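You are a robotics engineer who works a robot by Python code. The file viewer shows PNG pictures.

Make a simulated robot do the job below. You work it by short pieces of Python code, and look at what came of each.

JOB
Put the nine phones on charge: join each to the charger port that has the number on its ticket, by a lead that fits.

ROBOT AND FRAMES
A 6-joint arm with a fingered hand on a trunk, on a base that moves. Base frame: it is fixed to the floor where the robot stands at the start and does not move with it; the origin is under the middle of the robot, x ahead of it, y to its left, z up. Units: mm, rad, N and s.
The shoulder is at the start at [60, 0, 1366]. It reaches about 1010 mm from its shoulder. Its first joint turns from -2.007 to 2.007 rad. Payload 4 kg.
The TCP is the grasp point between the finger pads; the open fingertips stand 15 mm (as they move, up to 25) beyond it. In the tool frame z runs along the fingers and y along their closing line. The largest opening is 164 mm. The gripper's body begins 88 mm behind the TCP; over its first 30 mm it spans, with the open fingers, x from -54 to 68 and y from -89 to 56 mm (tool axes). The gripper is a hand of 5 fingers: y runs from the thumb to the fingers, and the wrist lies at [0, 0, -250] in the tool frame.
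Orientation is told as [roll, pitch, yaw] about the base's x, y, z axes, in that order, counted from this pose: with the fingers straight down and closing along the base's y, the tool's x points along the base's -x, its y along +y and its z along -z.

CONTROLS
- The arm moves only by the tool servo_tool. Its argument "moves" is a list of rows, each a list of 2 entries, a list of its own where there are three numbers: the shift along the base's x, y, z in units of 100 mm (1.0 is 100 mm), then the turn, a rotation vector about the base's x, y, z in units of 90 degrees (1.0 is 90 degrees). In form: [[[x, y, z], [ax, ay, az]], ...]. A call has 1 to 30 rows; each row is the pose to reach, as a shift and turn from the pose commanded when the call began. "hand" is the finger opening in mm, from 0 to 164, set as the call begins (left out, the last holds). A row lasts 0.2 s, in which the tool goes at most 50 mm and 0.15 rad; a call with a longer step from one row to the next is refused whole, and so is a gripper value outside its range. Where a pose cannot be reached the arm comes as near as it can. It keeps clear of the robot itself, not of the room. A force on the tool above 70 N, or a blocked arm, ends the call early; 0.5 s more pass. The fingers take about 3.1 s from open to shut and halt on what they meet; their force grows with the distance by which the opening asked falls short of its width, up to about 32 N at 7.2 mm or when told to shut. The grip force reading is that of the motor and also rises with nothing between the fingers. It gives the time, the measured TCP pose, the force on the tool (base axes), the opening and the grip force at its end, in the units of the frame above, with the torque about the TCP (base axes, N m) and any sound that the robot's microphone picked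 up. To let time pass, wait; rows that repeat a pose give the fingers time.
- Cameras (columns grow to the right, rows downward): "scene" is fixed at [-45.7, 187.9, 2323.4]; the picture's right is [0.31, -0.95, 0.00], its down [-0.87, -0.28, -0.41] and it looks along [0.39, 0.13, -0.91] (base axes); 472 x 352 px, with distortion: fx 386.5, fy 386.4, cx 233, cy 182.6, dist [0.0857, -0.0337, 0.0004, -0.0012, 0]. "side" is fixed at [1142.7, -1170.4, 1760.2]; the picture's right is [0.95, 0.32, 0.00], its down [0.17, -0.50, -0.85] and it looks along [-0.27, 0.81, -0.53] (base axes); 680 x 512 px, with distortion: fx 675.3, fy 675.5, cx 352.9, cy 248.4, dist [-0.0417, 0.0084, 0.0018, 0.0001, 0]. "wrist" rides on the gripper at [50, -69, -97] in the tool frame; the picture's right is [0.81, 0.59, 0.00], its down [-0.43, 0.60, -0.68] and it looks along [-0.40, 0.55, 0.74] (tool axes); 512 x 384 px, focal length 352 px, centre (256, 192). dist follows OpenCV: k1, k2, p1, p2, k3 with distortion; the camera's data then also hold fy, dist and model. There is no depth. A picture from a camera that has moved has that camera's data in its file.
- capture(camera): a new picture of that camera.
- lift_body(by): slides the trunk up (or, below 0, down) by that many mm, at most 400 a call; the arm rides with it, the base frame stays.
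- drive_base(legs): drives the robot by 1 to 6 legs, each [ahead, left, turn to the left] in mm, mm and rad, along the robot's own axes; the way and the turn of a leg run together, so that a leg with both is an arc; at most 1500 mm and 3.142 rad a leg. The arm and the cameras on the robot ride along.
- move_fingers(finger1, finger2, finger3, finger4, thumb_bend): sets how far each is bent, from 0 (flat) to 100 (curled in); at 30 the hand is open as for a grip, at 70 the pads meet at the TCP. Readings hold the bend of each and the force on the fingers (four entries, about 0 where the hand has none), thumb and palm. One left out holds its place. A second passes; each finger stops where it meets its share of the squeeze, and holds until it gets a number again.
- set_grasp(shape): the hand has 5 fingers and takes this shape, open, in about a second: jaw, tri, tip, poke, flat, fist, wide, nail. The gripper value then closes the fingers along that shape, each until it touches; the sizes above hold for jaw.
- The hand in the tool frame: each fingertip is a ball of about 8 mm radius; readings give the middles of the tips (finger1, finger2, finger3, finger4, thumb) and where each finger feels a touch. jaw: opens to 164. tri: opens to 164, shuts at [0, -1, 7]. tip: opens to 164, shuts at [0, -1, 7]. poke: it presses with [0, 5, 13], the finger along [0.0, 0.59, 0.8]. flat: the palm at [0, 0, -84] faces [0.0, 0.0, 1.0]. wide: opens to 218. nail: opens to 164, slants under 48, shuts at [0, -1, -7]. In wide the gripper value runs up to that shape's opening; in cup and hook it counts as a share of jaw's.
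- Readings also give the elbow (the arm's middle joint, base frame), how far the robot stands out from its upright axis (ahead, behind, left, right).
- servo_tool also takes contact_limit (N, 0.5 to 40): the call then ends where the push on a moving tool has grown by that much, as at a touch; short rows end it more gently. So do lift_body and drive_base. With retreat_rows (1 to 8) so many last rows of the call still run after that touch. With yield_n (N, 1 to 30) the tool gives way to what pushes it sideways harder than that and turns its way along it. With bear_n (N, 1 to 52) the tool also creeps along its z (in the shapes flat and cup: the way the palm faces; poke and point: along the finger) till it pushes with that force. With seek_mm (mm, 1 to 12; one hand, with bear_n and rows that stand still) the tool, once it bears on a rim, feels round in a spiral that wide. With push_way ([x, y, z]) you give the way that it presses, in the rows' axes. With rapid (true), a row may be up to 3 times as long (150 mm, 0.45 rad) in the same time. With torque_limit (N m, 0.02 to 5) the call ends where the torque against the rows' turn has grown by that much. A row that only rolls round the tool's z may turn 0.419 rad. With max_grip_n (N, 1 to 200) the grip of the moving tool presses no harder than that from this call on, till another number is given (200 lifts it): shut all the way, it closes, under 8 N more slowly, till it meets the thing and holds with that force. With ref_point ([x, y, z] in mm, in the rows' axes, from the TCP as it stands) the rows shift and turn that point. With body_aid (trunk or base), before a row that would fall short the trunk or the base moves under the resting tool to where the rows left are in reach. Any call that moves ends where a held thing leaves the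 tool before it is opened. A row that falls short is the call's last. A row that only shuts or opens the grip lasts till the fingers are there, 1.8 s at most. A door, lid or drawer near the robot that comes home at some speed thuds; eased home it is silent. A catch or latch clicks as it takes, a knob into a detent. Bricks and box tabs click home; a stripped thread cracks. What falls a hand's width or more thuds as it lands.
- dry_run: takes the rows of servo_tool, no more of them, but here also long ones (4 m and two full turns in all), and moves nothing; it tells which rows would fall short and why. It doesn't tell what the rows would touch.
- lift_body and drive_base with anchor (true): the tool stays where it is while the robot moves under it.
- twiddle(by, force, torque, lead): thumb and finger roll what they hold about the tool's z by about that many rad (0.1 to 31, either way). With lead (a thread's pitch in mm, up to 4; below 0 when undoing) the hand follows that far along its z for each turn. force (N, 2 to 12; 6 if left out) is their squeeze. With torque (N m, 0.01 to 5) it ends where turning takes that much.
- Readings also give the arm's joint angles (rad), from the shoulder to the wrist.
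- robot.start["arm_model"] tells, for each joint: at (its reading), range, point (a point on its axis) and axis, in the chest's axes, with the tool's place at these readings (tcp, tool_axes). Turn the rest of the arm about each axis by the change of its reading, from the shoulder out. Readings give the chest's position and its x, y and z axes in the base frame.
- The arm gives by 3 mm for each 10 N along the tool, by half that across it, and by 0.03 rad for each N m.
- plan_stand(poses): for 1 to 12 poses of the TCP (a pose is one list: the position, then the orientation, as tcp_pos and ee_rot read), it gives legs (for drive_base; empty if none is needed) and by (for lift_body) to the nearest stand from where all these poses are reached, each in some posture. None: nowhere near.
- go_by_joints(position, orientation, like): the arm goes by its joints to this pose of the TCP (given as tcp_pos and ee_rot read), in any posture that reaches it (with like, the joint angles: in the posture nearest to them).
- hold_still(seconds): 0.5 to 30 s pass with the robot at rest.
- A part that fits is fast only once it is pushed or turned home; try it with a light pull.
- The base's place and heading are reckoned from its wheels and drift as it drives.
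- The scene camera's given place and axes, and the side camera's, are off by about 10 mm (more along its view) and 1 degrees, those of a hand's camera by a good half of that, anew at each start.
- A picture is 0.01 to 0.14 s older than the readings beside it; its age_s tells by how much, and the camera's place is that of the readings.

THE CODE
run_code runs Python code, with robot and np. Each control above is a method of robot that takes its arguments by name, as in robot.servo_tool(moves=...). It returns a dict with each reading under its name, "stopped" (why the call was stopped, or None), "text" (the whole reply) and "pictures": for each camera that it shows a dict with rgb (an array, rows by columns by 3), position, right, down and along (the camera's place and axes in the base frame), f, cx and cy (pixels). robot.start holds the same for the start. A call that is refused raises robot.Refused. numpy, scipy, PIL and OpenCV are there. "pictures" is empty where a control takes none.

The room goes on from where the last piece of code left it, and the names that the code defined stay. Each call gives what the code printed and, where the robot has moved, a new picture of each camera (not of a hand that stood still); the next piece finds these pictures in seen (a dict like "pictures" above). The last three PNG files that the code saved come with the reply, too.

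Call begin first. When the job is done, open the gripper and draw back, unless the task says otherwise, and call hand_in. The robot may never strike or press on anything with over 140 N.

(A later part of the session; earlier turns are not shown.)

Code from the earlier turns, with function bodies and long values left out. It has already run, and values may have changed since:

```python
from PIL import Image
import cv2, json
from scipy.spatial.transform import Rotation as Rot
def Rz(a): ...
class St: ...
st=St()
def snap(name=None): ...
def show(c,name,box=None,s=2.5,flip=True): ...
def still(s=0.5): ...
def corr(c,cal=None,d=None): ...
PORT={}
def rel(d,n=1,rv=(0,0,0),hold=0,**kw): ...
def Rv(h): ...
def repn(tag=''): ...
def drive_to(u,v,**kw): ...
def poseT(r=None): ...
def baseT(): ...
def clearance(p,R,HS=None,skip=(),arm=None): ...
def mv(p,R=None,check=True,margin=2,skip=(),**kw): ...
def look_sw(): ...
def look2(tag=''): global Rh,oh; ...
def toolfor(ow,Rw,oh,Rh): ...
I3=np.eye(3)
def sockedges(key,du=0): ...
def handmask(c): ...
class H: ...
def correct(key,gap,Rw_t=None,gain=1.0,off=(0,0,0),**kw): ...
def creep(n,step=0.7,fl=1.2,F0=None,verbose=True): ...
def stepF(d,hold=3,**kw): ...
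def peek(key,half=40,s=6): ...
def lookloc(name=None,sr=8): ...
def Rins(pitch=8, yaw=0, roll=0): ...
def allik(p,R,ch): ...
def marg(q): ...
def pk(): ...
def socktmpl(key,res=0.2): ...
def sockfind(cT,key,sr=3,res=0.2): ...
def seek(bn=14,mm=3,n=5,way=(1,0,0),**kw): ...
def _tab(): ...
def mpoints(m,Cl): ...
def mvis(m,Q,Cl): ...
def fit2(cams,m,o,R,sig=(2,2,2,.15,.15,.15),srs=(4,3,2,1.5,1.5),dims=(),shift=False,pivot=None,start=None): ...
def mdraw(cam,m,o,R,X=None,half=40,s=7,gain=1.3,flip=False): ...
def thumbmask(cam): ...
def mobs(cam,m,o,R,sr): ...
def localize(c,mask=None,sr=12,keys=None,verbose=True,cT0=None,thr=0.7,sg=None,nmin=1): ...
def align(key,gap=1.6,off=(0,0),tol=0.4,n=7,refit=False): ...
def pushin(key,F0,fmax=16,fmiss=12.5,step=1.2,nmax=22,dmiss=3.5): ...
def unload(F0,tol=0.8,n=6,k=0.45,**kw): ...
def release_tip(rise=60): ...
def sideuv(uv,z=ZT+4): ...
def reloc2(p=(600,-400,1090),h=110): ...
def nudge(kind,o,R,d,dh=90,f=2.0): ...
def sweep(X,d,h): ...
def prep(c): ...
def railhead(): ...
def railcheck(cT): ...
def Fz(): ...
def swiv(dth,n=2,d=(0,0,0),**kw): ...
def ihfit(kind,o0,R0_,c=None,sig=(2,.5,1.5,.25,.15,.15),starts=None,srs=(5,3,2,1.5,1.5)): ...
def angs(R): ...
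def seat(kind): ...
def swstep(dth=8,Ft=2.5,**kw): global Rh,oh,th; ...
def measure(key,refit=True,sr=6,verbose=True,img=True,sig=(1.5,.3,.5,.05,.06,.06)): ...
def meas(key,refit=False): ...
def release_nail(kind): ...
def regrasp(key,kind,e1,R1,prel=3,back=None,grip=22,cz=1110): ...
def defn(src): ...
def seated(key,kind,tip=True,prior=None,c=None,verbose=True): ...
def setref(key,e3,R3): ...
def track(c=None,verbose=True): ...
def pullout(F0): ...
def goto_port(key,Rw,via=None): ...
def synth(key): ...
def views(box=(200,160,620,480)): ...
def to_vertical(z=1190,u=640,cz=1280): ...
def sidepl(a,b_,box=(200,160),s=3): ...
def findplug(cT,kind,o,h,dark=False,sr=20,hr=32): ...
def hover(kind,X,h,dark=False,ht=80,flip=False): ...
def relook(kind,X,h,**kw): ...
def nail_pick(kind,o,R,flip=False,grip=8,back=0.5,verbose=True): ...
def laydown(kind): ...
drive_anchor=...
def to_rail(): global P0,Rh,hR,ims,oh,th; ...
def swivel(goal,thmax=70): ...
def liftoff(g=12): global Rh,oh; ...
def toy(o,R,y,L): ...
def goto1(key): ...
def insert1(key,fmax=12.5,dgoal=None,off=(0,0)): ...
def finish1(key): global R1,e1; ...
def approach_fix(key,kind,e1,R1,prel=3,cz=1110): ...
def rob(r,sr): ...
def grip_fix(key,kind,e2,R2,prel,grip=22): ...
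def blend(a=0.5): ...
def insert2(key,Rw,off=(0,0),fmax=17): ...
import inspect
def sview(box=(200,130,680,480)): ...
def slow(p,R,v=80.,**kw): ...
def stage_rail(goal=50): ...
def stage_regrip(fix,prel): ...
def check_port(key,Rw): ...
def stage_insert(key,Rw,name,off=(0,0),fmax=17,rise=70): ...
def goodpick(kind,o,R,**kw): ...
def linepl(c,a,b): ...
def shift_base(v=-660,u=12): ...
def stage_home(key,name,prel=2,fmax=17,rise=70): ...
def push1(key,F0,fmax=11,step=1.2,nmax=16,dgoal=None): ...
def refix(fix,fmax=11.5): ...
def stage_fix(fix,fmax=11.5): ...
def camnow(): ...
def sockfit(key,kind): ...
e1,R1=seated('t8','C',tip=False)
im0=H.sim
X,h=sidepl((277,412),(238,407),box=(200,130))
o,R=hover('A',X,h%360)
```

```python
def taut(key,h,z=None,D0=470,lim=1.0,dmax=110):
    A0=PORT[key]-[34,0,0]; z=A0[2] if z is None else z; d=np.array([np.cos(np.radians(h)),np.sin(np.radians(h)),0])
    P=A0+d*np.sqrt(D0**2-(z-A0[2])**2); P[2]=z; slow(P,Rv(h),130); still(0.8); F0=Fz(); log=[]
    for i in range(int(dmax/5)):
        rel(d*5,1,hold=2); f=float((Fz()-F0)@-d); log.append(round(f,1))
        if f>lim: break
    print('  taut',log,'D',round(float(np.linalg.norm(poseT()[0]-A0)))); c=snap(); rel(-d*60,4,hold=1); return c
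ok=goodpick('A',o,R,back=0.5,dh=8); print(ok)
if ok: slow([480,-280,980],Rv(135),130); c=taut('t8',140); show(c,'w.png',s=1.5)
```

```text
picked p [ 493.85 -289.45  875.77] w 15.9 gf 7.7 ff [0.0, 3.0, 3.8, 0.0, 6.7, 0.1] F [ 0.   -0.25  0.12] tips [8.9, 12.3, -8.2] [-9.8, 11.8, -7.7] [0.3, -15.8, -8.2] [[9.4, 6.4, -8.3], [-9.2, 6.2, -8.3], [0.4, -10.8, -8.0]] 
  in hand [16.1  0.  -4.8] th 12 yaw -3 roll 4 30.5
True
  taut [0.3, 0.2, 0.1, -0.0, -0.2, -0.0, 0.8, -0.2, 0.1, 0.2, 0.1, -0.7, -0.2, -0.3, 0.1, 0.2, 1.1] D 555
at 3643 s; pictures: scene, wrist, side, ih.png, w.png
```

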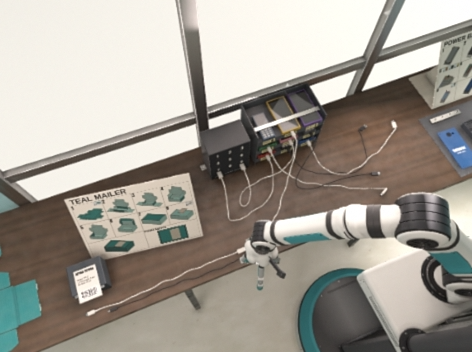

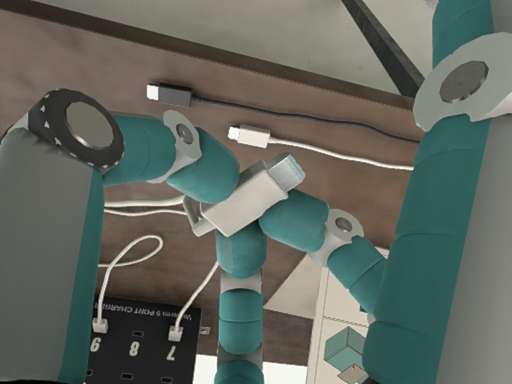

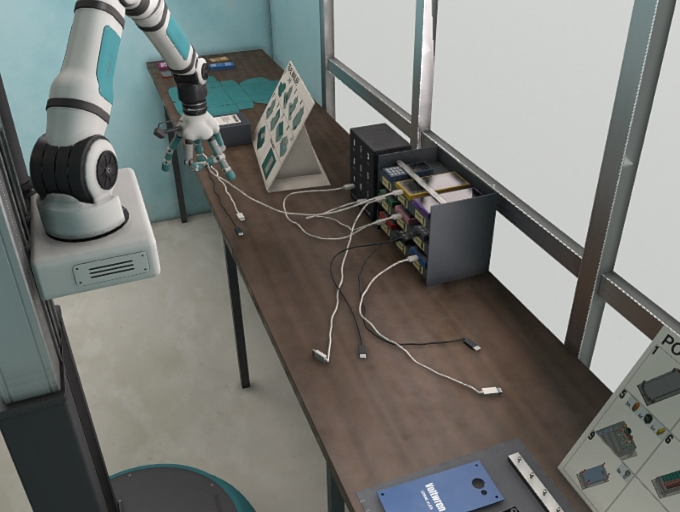

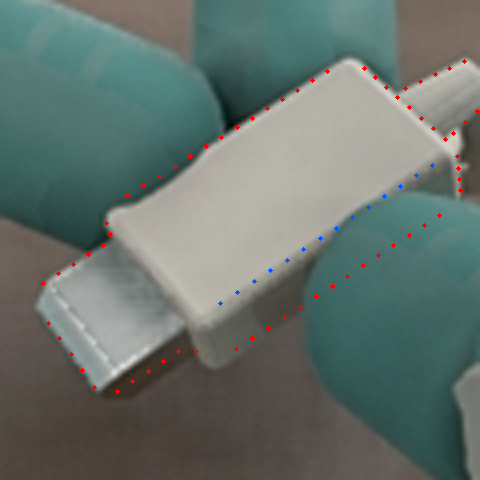

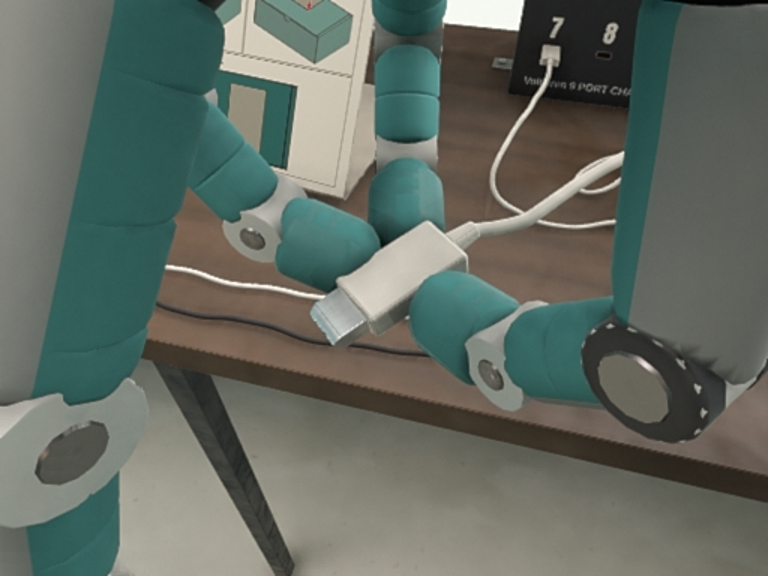

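```python
def neck():
    c=snap(); return cv2.resize(c['rgb'][130:330,90:330],None,fx=1.6,fy=1.6,interpolation=cv2.INTER_CUBIC)
slow([540,-330,1130],Rv(140),130); ims=[]
for h_ in (210,140,70,0,-70):
    slow([540,-330,1130],Rv(h_),130); still(0.5); ims.append(neck())
Image.fromarray(np.hstack(ims)).save('ih.png'); print(st.r['joint angles'])
```

```text
Traceback (most recent call last):
  File "code265", line 5, in <module>
    slow([540,-330,1130],Rv(h_),130); still(0.5); ims.append(neck())
    ~~~~^^^^^^^^^^^^^^^^^^^^^^^^^^^^
  File "code183", line 4, in slow
    if w>1.5: raise RuntimeError(f'unreachable {w} {q}')
              ^^^^^^^^^^^^^^^^^^^^^^^^^^^^^^^^^^^^^^^^^^
RuntimeError: unreachable 19.719353543458222 [-0.28  0.32  0.    1.92  0.06  0.89  3.  ]
at 3660 s; pictures: scene, wrist, side
```

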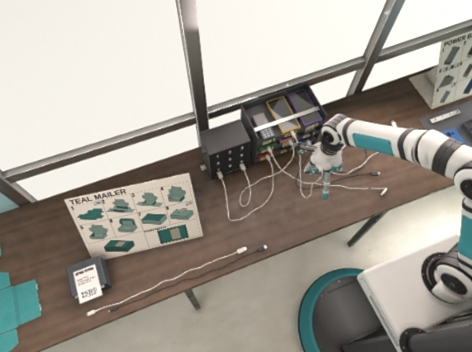

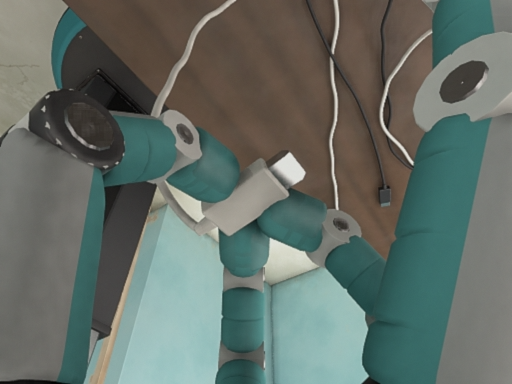

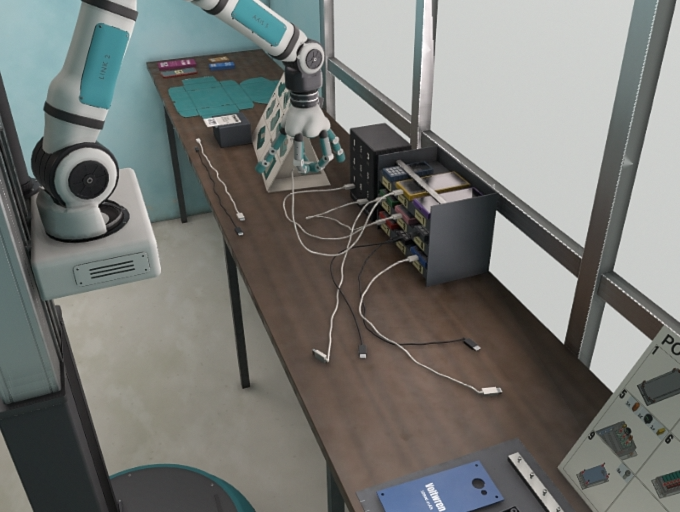

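```python
Image.fromarray(np.hstack(ims)).save('ih.png')
```

```text
at 3660 s; pictures: ih.png
```

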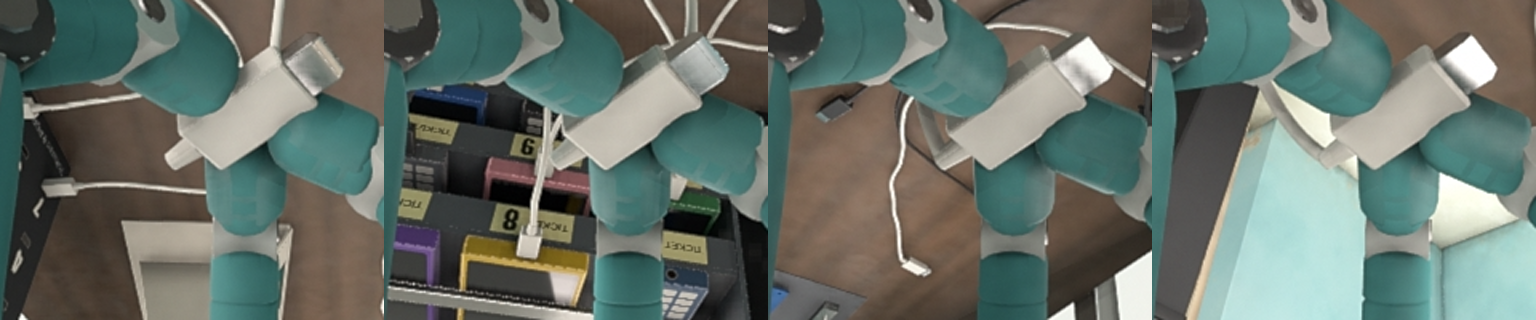

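```python
def stage_rail(goal=50,h=110):
    if abs(baseT()[1]+489)>25: drive_anchor(15,-489)
    mv([590,-420,1110],Rv(55)); cc=reloc2((600,-420,1100),h)
    if cc is None: raise RuntimeError('no fix')
    to_rail(); swivel(goal); liftoff()
    if st.r['finger forces'][4]<2: raise RuntimeError('lost')
stage_rail(55)
```

```text
loc ['t1', 'td9', 'td2', 'tt1', 's1'] rms 0.05 d [-0.64  1.89 -0.43] [ 0.01  0.   -0.53]
over rail [16.6 -0.2 -4.4] th 2 yaw -3 roll 6 13.6
seated p [ 778.54 -494.71 1060.85] w 15.1 gf 4.4 ff [0.1, 2.9, 3.4, 0.1, 5.7, 0.1] F [ 0.5  -0.21  2.03] tips [8.8, 12.8, -8.0] [-8.4, 11.7, -7.6] [0.2, -14.8, -8.0] [[8.4, 6.5, -8.3], [-7.6, 6.1, -7.4], [0.1, -9.7, -8.0]] 
   [16.7 -0.1 -8.7] th 0 yaw -0 roll 0 32.3
8 | th 8 yaw -2 roll -2 cen [ 2.9 -0.6 -8.2] sc 37.7 w 14.6 ff [0.1, 1.6, 3.4, 0.1, 4.9] F [0.2 0.  1.5] b 20.0
16 | th 16 yaw -2 roll 0 cen [ 3.4 -0.7 -8.4] sc 35.3 w 14.8 ff [0.1, 2.1, 4.1, 0.1, 5.6] F [-0.2 -0.5  2.7] b 20.0
24 | th 23 yaw -1 roll -2 cen [ 3.6 -0.6 -8.4] sc 39.7 w 14.9 ff [0.1, 2.3, 2.4, 0.1, 4.8] F [-0.1 -0.3  2. ] b 20.0
32 | th 31 yaw 2 roll -8 cen [ 4.  -0.6 -9.1] sc 42.9 w 14.5 ff [0.0, 2.8, 1.0, 0.0, 3.7] F [ 0.1 -0.3  0.7] b 20.0
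40 | th 37 yaw 2 roll -12 cen [ 4.1 -0.3 -9.3] sc 38.8 w 15.2 ff [0.0, 3.1, 0.4, 0.0, 3.3] F [ 0.5 -0.  -0.1] b 20.0
48 | th 49 yaw 3 roll -13 cen [ 4.7 -0.1 -9.1] sc 42.1 w 14.3 ff [0.1, 3.0, 0.2, 0.0, 3.0] F [0.2 0.1 0.4] b 20.0
56 | th 57 yaw 3 roll -14 cen [ 5.6 -0.5 -9.9] sc 43.4 w 14.1 ff [0.1, 2.9, 0.0, 0.1, 2.3] F [ 0.2 -0.   0.7] b 18.0
off p [ 736.06 -493.94 1075.85] w 11.7 gf 9.5 ff [0.1, 7.9, 1.4, 0.1, 7.8, 0.0] F [-0.39  0.38 -0.03] tips [7.8, 12.6, -8.3] [-6.6, 8.0, -9.6] [0.1, -13.6, -8.2] [[7.1, 7.9, -7.4], [-0.3, 7.1, -12.8], [1.5, -8.4, -6.1]] 
   [13.2 -0.5  1.8] th 56 yaw 3 roll -14 40.1
at 3698 s; pictures: scene, wrist, side, ih.png
```

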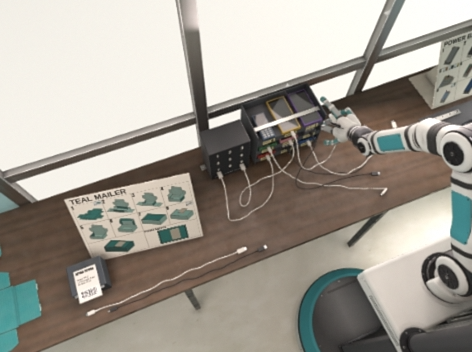

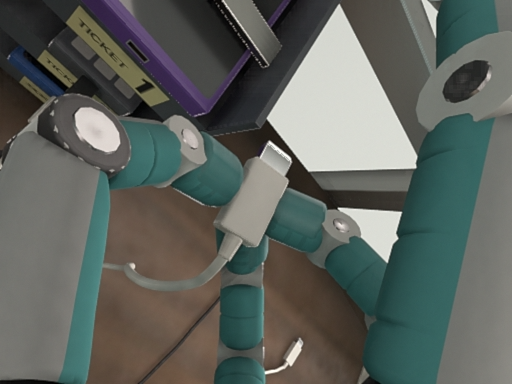

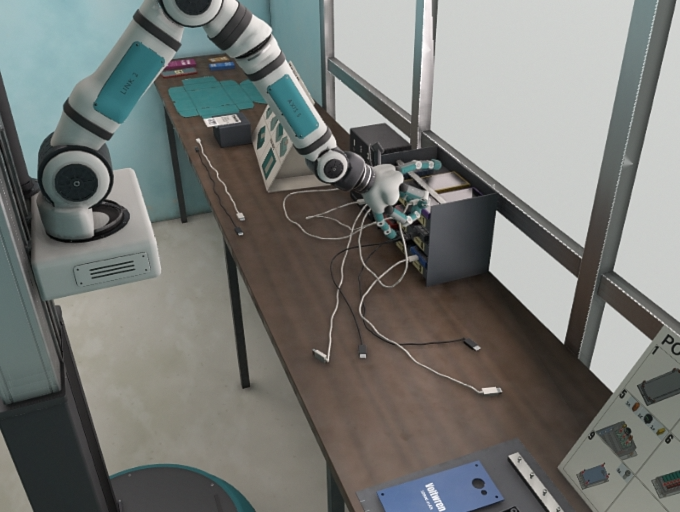

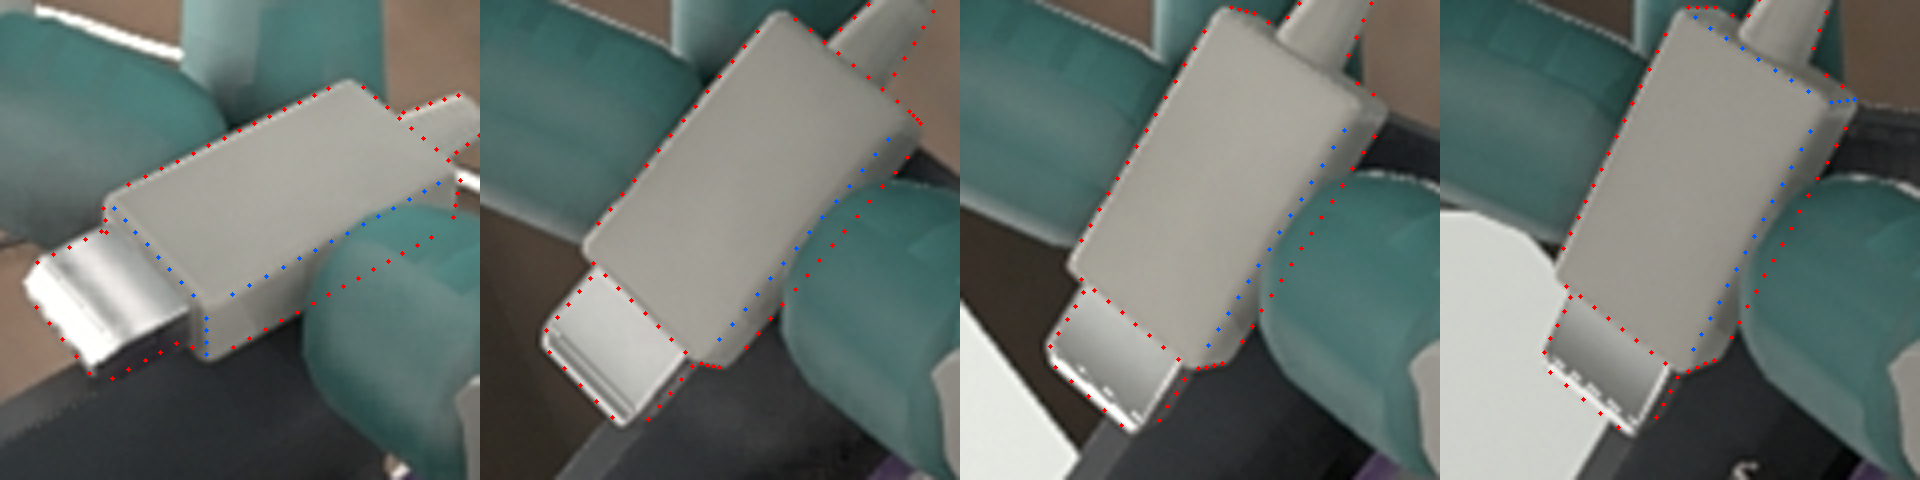

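```python
defn(inspect.getsource(goto1).replace("mv([705,p0[1]+np.clip(p[1]-p0[1],-90,90),1100],R); mv([705,p[1],1090],R);","mv([705,p0[1],1135],poseT()[1]); mv([705,p0[1]+np.clip(p[1]-p0[1],-90,90),1135],R); mv([705,p[1],1125],R);"))
ok=stage_fix('p1'); print(ok)
if ok: finish1('p1'); im0=H.sim; approach_fix('p1','A',e1,R1,5); Image.fromarray(np.hstack([im0,H.sim])).save('s.png')
```

```text
clear (5.6, 'charger', 'finger2.2')
  loc ['p1', 'pd1', 'p2', 'p4', 'pd4'] rms 0.48 d [-3.81  0.54 -0.02] [-0.01  0.01  0.08]
  ih [13.61 -1.14  2.01] th 57 yaw 7 roll -13 80 34.6
  tip-socket [-21.88   1.21   1.47] eul [0.79 0.   4.12]
  loc ['p1', 'pd1', 'p2'] rms 0.6 d [-0.63  1.11 -0.41] [-0.02 -0.02  0.09]
  ih [13.76 -1.19  1.95] th 56 yaw 8 roll -13 76 37.1
  tip-socket [-6.95  0.25 -1.21] eul [ 0.35 -1.1   0.82]
   align [[-3.7, 0.1, 0.5], [-1.7, -0.4, -0.9], [-1.1, -0.9, -0.9], [-1.3, -0.1, -0.4]]
  F0 [-0.1  0.2 -0.2] [-0.1  0.   0.3]
   push -0.2,-0.1,-0.3|0,0,0|0.2,-0.1,0.2  0.5,-0.7,-0.9|0,0,1|-0.1,0.1,0.1  1.1,0.5,0.3|0,0,0|0.1,-0.3,0.1  1.7,-0.3,-0.3|0,-0,1|0.3,-0.1,-0.1  2.6,-0.7,-1.2|3,3,0|-1.4,-0.4,-0.5  3.3,-0.9,-1.3|5,4,0|-2.6,0.0,-1.0  3.3,-0.8,-1.0|6,3,0|-3.0,-0.0,-0.1  3.4,-0.9,-1.1|7,3,-0|-4.4,-0.4,-0.8  3.5,-0.9,-0.9|7,2,0|-6.1,-0.2,-0.5  3.8,-1.1,-1.7|7,1,-0|-7.9,-1.6,-1.3
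   push 3.7,-1.2,-1.3|8,1,-0|-9.4,-1.1,-1.6  3.9,-1.3,-1.6|7,-0,-0|-11.0,-0.7,-1.5  3.8,-1.2,-1.5|7,-0,-0|-11.6,-0.5,-2.1
 p [ 760.32  -32.85 1005.35] w 11.0 gf 12.1 ff [0.0, 13.2, 2.8, 0.0, 15.2, 0.0] F [-11.75  -0.32  -2.32] tips [5.2, 14.4, -8.5] [-5.4, 6.3, -9.5] [-0.4, -11.2, -10.0] [[4.1, 10.0, -7.7], [-1.3, 5.5, -12.3], [1.4, -5.9, -9.5]] 
True
  pull test 0.2
Traceback (most recent call last):
  File "code268", line 3, in <module>
    if ok: finish1('p1'); im0=H.sim; approach_fix('p1','A',e1,R1,5); Image.fromarray(np.hstack([im0,H.sim])).save('s.png')
           ~~~~~~~^^^^^^
  File "code164", line 8, in finish1
    if f<1.2: raise RuntimeError('not held')
              ^^^^^^^^^^^^^^^^^^^^^^^^^^^^^^
RuntimeError: not held
at 3729 s; pictures: scene, wrist, side, ih.png
```

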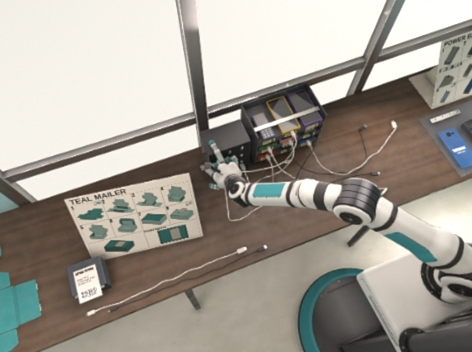

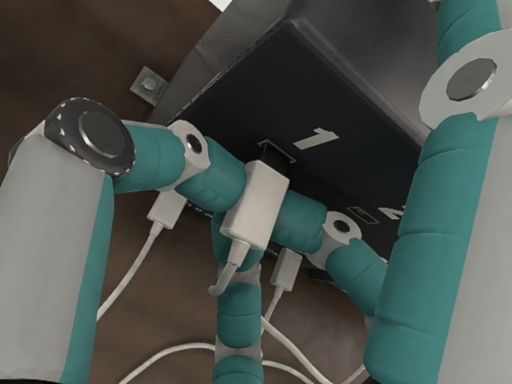

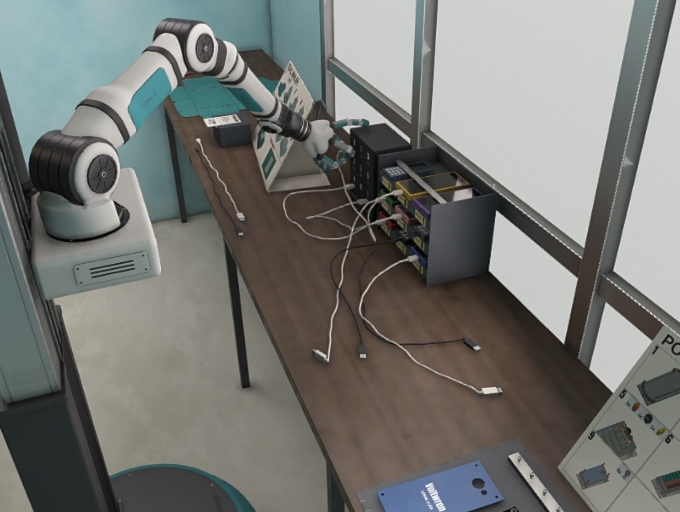

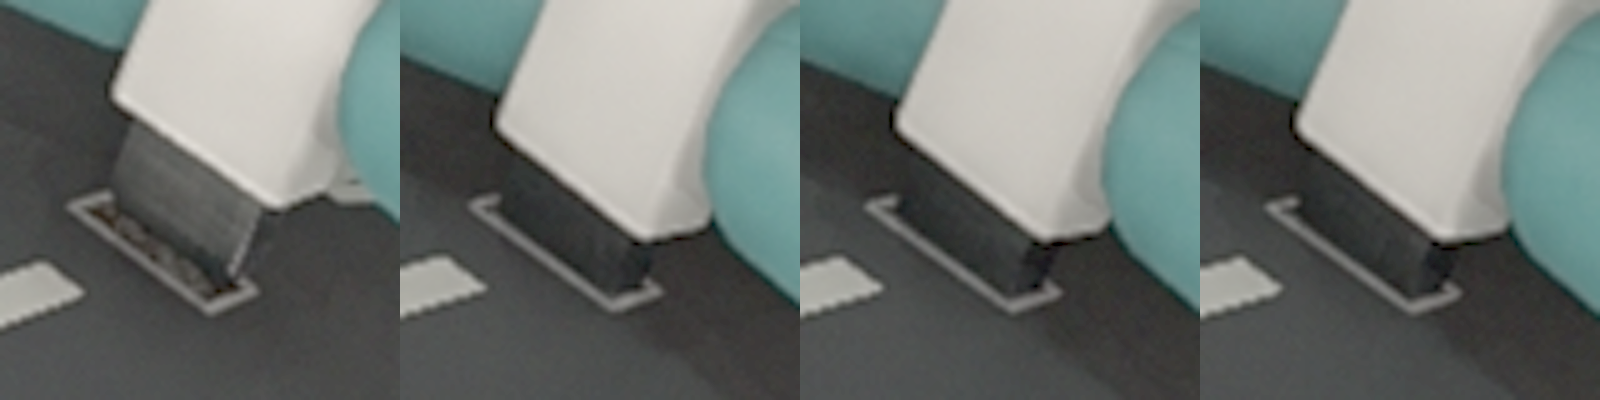

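```python
rel([-6,0,0.5],2,hold=4); repn()
oh,Rh,info=ihfit('A',H.o,H.R,sig=(2,.5,1.5,.2,.15,.15),starts=[np.zeros(6),[1.5,0,0,0,0,0],[0,0,0,-.12,0,0]]); print(oh.round(1),angs(Rh),info['score']); H.o,H.R=oh,Rh; im0=H.im
measure('p1',sr=5); Image.fromarray(H.im).save('s.png'); Image.fromarray(im0).save('ih.png')
```

```text
p [ 750.58  -34.27 1004.65] w 8.8 gf 8.1 ff [0.1, 6.9, 1.5, 0.0, 7.7, 0.1] F [ 0.02 -0.01 -0.34] tips [7.8, 13.8, -6.2] [-5.3, 5.7, -9.0] [-0.3, -12.4, -8.4] [[6.2, 9.7, -6.4], [-0.3, 5.3, -13.1], [1.1, -5.5, -6.5]] 
[12.6 -0.1  3.2] th 63 yaw 8 roll -10 33.6
  loc ['p1', 'pd1', 'p2'] rms 0.61 d [-0.63  0.65  0.48] [-0.02 -0.03  0.07]
  ih [13.1  -0.77  2.59] th 59 yaw 11 roll -9 77 35.1
  tip-socket [-3.43  0.07 -2.38] eul [4.07 2.17 4.35]
at 3730 s; pictures: scene, wrist, side, s.png, ih.png
```

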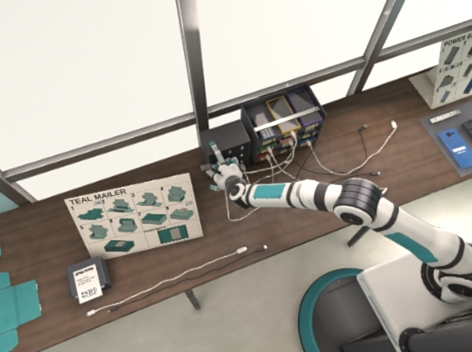

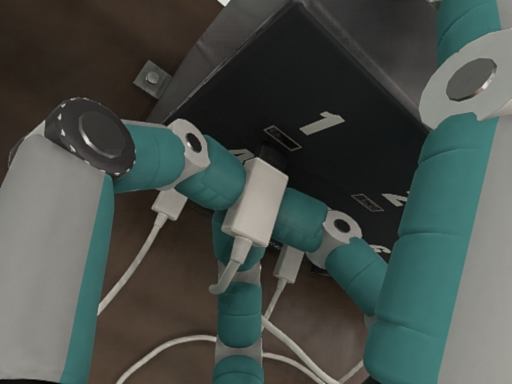

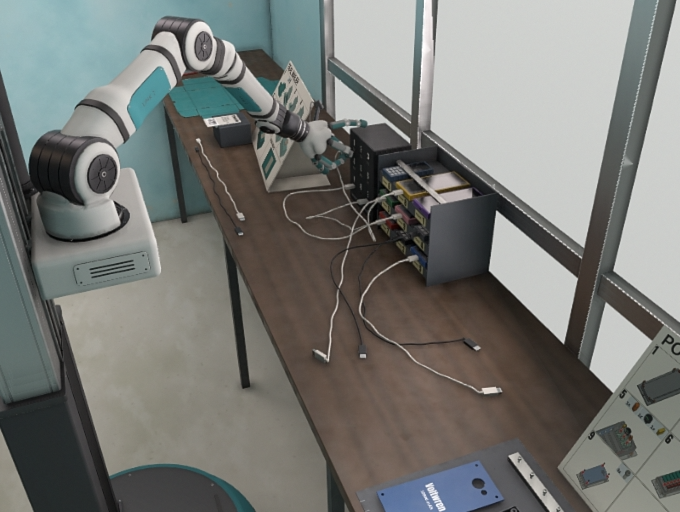

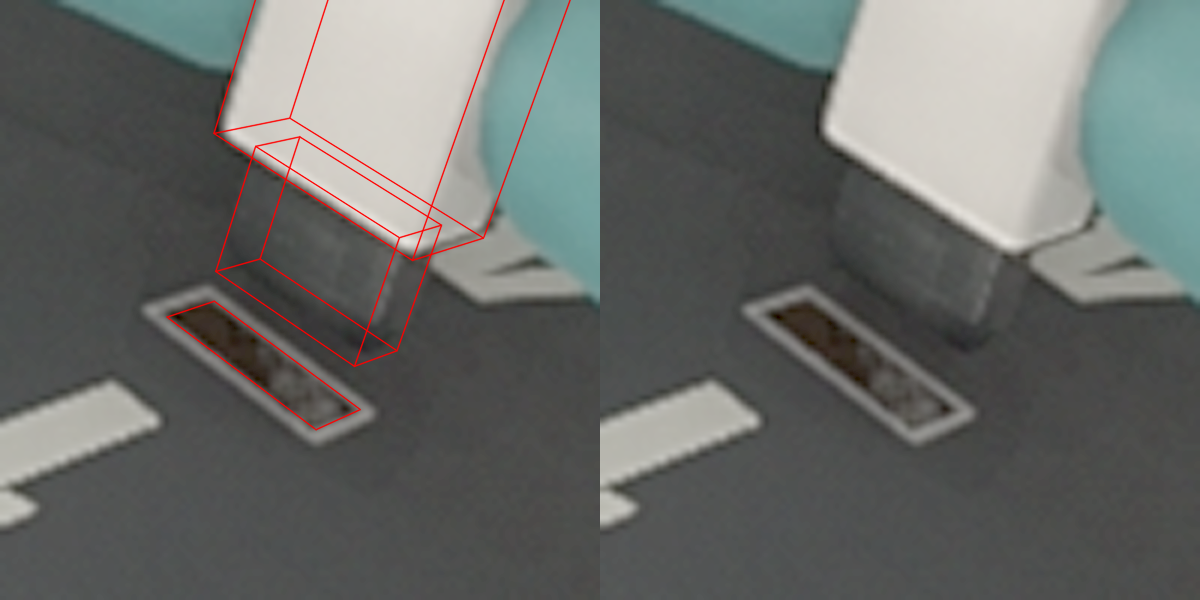

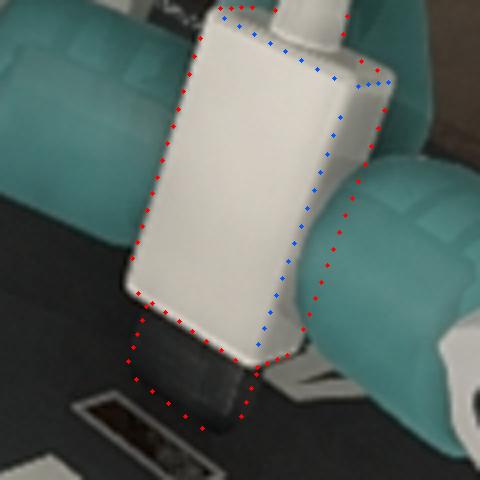

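```python
def ihavg(n=4):
    os_,rs=[],[]
    for i in range(n):
        oh,Rh,info=ihfit(H.kind,H.o,H.R,sig=(2,.6,1.5,.15,.15,.15),starts=[np.zeros(6),[0,0,0,0,.07,0],[0,0,0,0,-.07,0],[0,0,0,.07,0,0],[0,0,0,-.07,0,0]],srs=(3,2,1.5,1.5)); os_.append(oh); rs.append(Rh); print('   ',oh.round(1),angs(Rh),info['score'])
    H.o=np.mean(os_,0); H.R=Rot.from_matrix(np.array(rs)).mean().as_matrix()
rel([-14,0,6],3,hold=4); ihavg(4); Image.fromarray(H.im).save('ih.png')
```

```text
[13.1 -0.7  2.6] th 59 yaw 11 roll -9 39.5
    [13.1 -0.7  2.6] th 59 yaw 11 roll -9 39.8
    [13.1 -0.7  2.6] th 59 yaw 11 roll -9 39.9
    [13.1 -0.7  2.6] th 59 yaw 11 roll -10 39.6
at 3732 s; pictures: scene, wrist, side, ih.png
```

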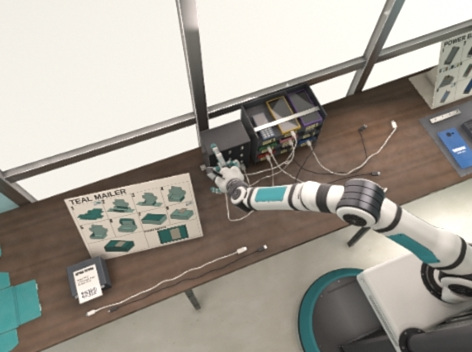

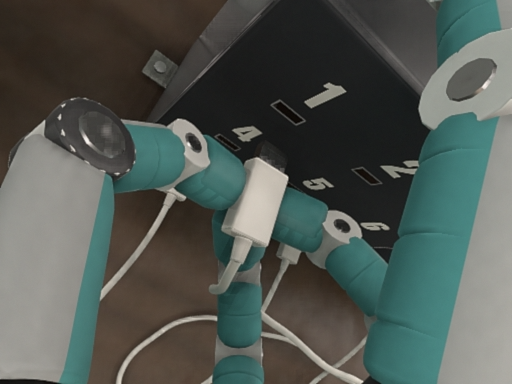

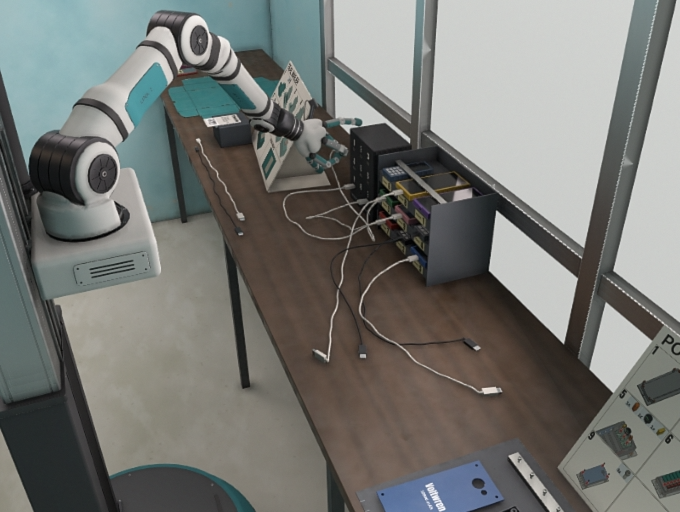

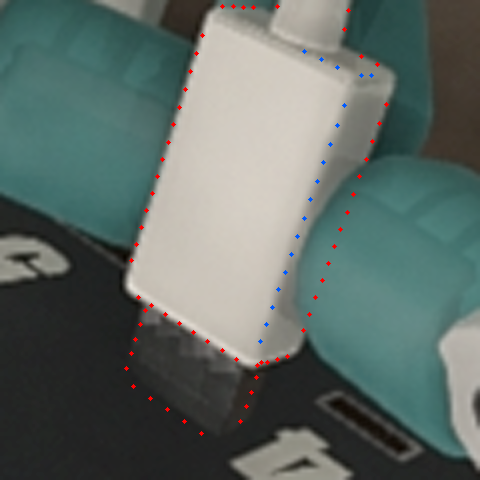

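```python
H.off=np.zeros(2)
defn(inspect.getsource(push1).replace("lat=-e[1:]*(np.abs(e[1:])>0.45)","lat=H.off-e[1:]; lat=lat*(np.abs(lat)>0.45)"))
defn(inspect.getsource(refix).replace("align(fix,refit=True)","align(fix,refit=True,off=H.off)"))
H.off=np.array([-0.6,-0.7]); measure('p1',sr=5,img=False); ok=refix('p1',fmax=10); print(ok)
```

```text
loc ['p1', 'pd1', 'p2', 'pd4'] rms 0.45 d [-0.61  1.06  0.49] [-0.05  0.02  0.09]
  ih [13.12 -0.65  2.66] th 59 yaw 11 roll -9 73 38.4
  tip-socket [-18.42   0.56   3.86] eul [4.16 1.76 4.48]
  loc ['p1', 'pd1'] rms 0.49 d [0.85 0.82 0.43] [ 0.03 -0.03  0.01]
  ih [13.15 -0.67  2.69] th 59 yaw 11 roll -9 67 37.0
  tip-socket [-6.1   0.45  0.53] eul [1.23 0.2  0.59]
   align [[-1.4, 0.0, -0.5], [-2.1, -0.1, 0.1], [-1.9, -0.9, -0.7]]
  F0 [-0.4  0.  -0.1] [0.3 0.5 0.2]
   push -0.2,-1.9,-1.5|0,-0,0|0.6,0.0,-0.2  -0.1,-1.9,-1.6|0,-0,0|0.2,0.1,-0.2  -1.7,0.0,-0.1|0,-0,0|0.5,-0.0,-0.2  -0.6,-0.3,-0.2|0,-0,0|0.1,0.0,-0.2  0.1,-1.3,-1.3|0,-0,0|0.4,-0.4,-0.1  1.2,-0.5,-1.2|0,-0,0|0.9,0.3,-0.1  1.9,-0.2,-0.5|0,-0,1|-1.6,0.1,-0.1  2.1,-0.3,-0.7|1,0,2|-1.6,0.2,0.1  2.3,-0.5,-1.0|2,0,3|-3.3,-0.4,-0.5  2.2,-0.1,-1.0|3,-2,3|-5.1,-1.1,0.0  2.2,0.1,-0.6|5,-1,5|-5.8,-0.8,-0.7  2.3,0.1,-0.9|7,-1,6|-6.0,-1.2,-0.5  2.7,0.1,-1.7|5,-1,9|-6.6,-1.7,-0.6
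MISS?
False
at 3749 s; pictures: scene, wrist, side, ih.png
```

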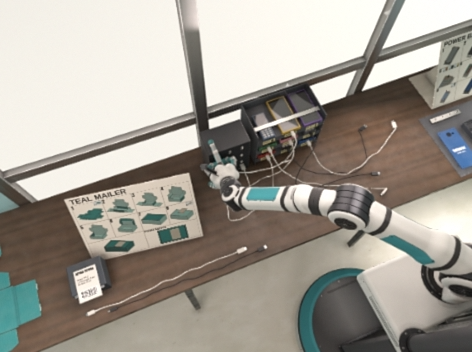

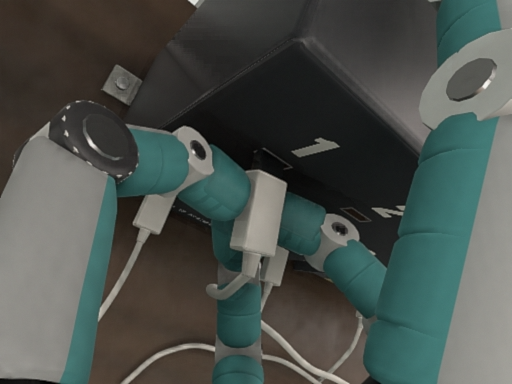

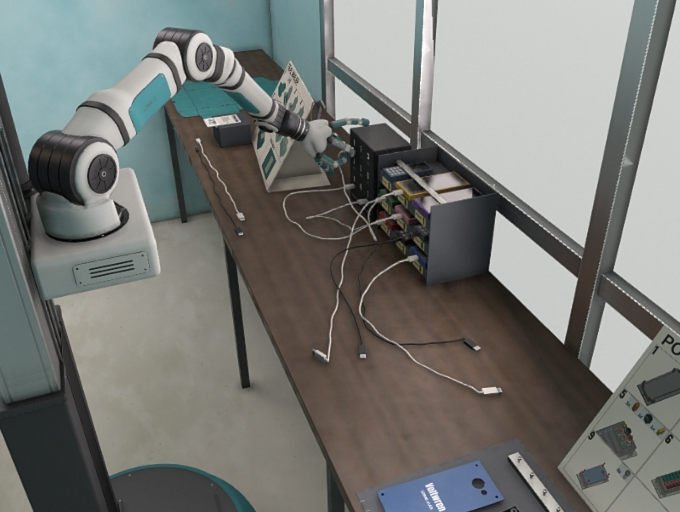

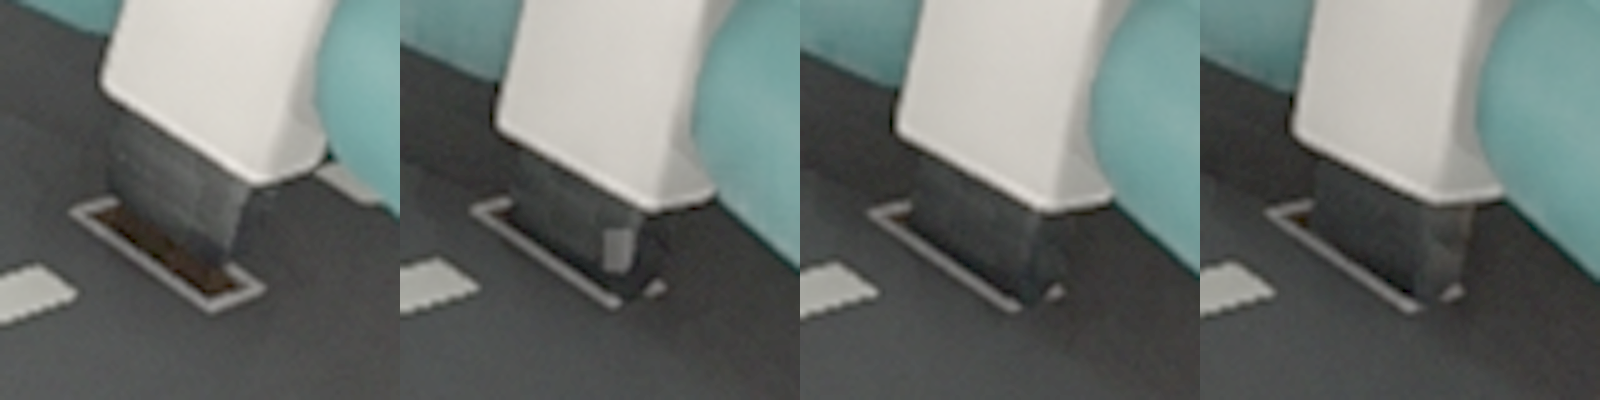

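```python
H.bias=np.zeros(3)
defn(inspect.getsource(measure).replace("tip=ow+Rw[:,0]*g['l']","tip=ow+Rw[:,0]*g['l']-H.bias"))
print(unload(H.F0,tol=1.0,n=8)); rel([-12,0,3],3,hold=4); repn(); ihavg(2); im0=H.im
H.bias=np.array([1.7,-1.8,-1.5]); H.off=np.zeros(2); measure('p1',sr=5); print(clearance(*toolfor(PORT['p1']-[3.5,0,0],I3,H.o,H.R))); Image.fromarray(im0).save('ih.png')
```

```text
[-0.35 -0.22  0.17]
 p [ 745.35  -34.47 1010.35] w 9.3 gf 8.8 ff [0.0, 7.7, 1.4, 0.1, 7.6, 0.0] F [-0.3  -0.11  0.11] tips [7.1, 15.6, -5.4] [-5.1, 5.8, -10.1] [0.5, -10.7, -9.7] [[6.6, 10.3, -6.1], [-0.5, 5.8, -13.1], [1.9, -4.7, -7.9]] 
    [12.1 -0.6  1.5] th 64 yaw 16 roll -5 24.6
    [12.  -0.2  2.4] th 66 yaw 13 roll -6 25.8
  loc ['p1', 'pd1', 'p2'] rms 0.57 d [-0.34  1.35  1.01] [-0.04 -0.03  0.06]
  ih [12.55 -0.98  1.94] th 63 yaw 17 roll -5 65 36.4
  tip-socket [-10.72   2.19   3.57] eul [5.53 2.33 6.73]
(6.8, 'charger', 'thumb_bend.2')
at 3753 s; pictures: scene, wrist, side, ih.png
```

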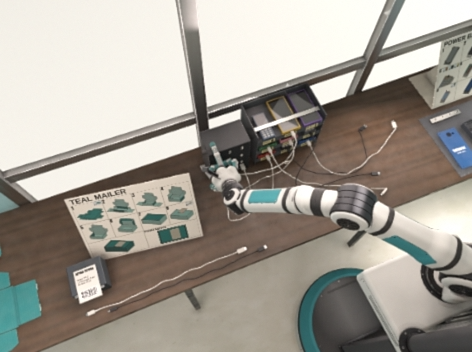

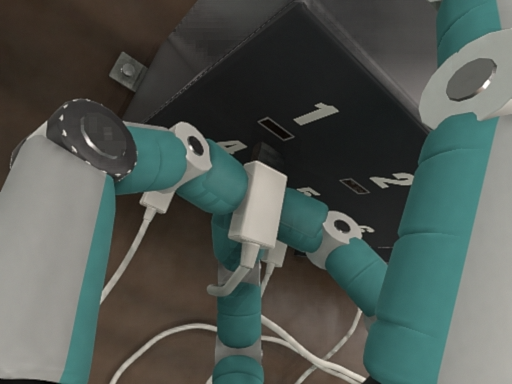

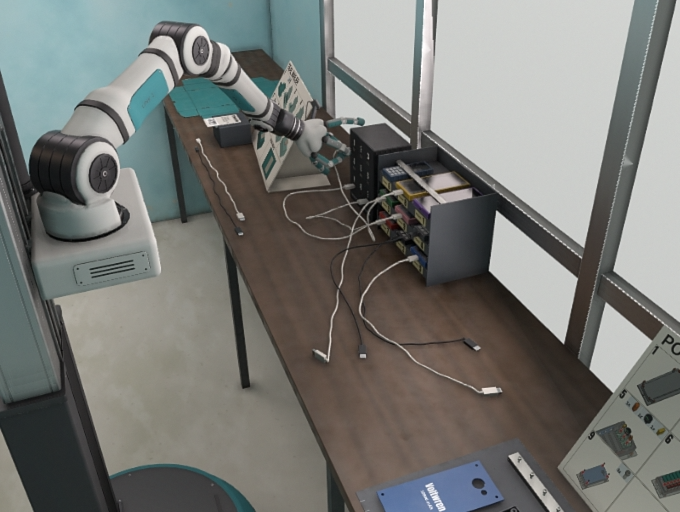

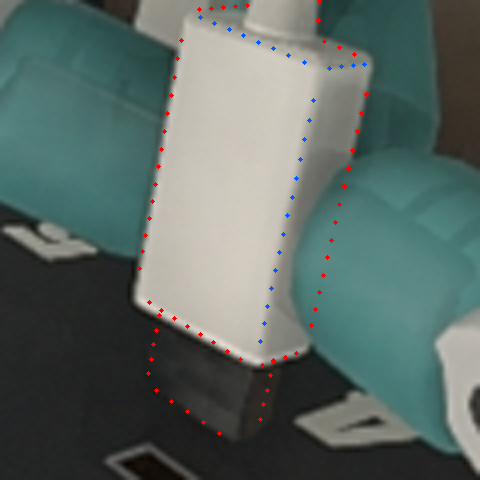

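```python
print('H.d',H.d[:3].round(1))
def locfree():
    c=snap(); m=handmask(c); cT0=corr(c); tot=np.zeros(3)
    cc,d=localize(c,mask=m,sr=8,sg=[8,8,8,.002,.002,.002]); return d
for dd in ([0,0,0],[-25,-10,5],[-25,-20,-5]):
    if any(dd): rel(dd,4,hold=4)
    d=locfree()
show(snap(),'w.png',s=1.5)
```

```text
H.d [-2.9  0.1 -2.7]
  loc ['p1', 'pd1', 'p2'] rms 0.56 d [-3.55  1.24 -1.39] [-0.03 -0.03  0.08]
  loc ['p1', 'pd1', 'p2', 'pd2', 'p4', 'pd4', 'pd5', 'p6', 'pd6'] rms 0.35 d [-3.59  2.07 -1.41] [-0.06 -0.05  0.35]
  loc ['p2', 'pd2', 'p3', 'p4', 'pd4', 'p5', 'pd5', 'p6', 'pd6', 'pd7', 'p8', 'pd8'] rms 0.27 d [-4.21  0.87 -1.03] [-0.04  0.03  0.35]
at 3757 s; pictures: scene, wrist, side, w.png
```

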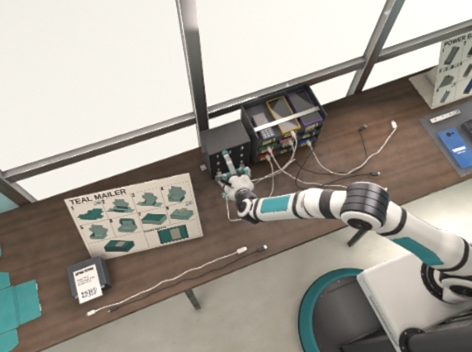

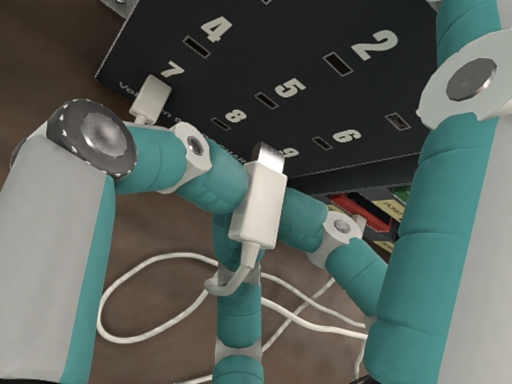

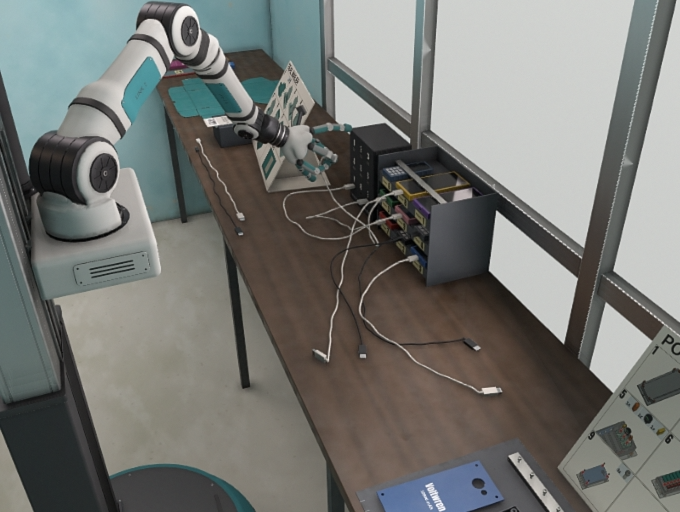

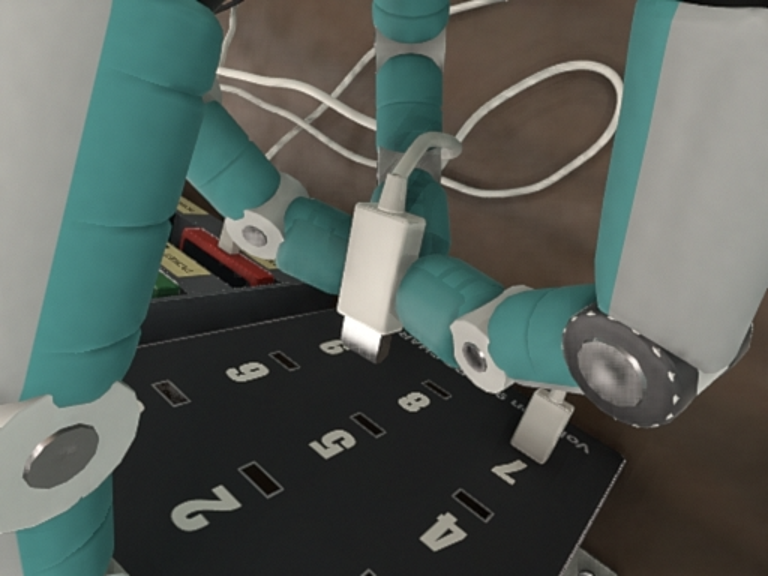

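```python
defn(inspect.getsource(measure).replace("    if cc is not None: H.d=",
"""    if cc is not None and H.d is not None:
        r_=PORT[key]-cc['position']; r_/=np.linalg.norm(r_); da=0.85*(d[:3]@r_); cc['position']=cc['position']-r_*da; d=d.copy(); d[:3]-=r_*da
    if cc is not None and H.d is None: H.d=d*[1,1,1,0,0,0]; d=d*0
    if cc is not None: H.d="""))
H.d=np.array([-3.6,1.4,-1.35,0,0,0]); H.bias=np.array([0.9,-0.9,-0.8]); ihavg(1)
p,R=toolfor(PORT['p1']-[9+14,0,0],I3,H.o,H.R); mv(p-H.d[:3]+[0,0,2],R); still(0.6); measure('p1',sr=5,img=False); ok=refix('p1',fmax=10); print(ok,H.d.round(1))
```

```text
[12.  -0.3  2.6] th 65 yaw 16 roll -6 35.0
  loc ['p1', 'pd1', 'pd2'] rms 0.4 d [ 0.22 -0.39 -0.21] [ 0.01 -0.01  0.04]
  ih [12.46 -0.67  2.86] th 64 yaw 16 roll -7 69 36.8
  tip-socket [-14.4   -0.41   4.45] eul [-1.13 -0.79  0.48]
  loc ['p1', 'pd1', 'p2'] rms 0.59 d [ 0.41 -0.97 -0.  ] [-0.03 -0.03  0.08]
  ih [12.51 -0.8   2.73] th 63 yaw 16 roll -7 68 38.7
  tip-socket [-5.75  0.86  0.01] eul [-0.54 -0.78  0.42]
   align [[-3.3, -1.0, -0.8], [-1.4, -0.5, -0.5], [-1.4, 0.1, -0.2]]
  F0 [0.1 0.1 0. ] [ 0.8 -0.6  0.8]
   push -0.0,-0.3,-0.5|1,-0,1|-0.1,0.1,0.0  -0.0,0.8,0.6|0,-2,1|-0.2,-0.0,-0.1  0.5,0.0,0.2|-1,-2,2|-1.1,0.1,0.1  1.2,0.2,0.6|-0,-1,2|-2.4,0.0,-0.1  1.6,-0.1,0.2|0,-1,1|-2.3,0.3,0.2  2.3,-0.2,0.0|1,-1,0|-3.9,-0.2,-0.3  3.1,-0.9,-0.7|2,-1,1|-5.2,-0.1,-0.6  3.2,-0.9,-0.7|3,-1,1|-6.0,0.0,-0.5  3.4,-0.7,-0.1|3,-1,2|-7.1,0.4,-0.5  3.5,-0.3,0.3|3,-2,0|-8.5,-0.7,-0.6
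   push 3.7,-0.4,0.3|3,-3,1|-9.8,0.5,-0.3  4.4,-0.9,-0.3|3,-2,-0|-10.7,-0.1,-1.0
 p [ 761.66  -33.44 1005.05] w 9.1 gf 12.2 ff [0.0, 12.9, 3.2, 0.1, 13.0, 0.1] F [-10.62  -0.02  -1.  ] tips [5.9, 14.4, -6.8] [-5.2, 5.6, -11.0] [-0.5, -8.7, -10.5] [[4.6, 11.1, -7.9], [0.3, 4.1, -13.6], [2.5, -4.5, -9.7]] 
True [-3.2  0.6 -2.4 -0.  -0.   0. ]
at 3774 s; pictures: scene, wrist, side, ih.png
```

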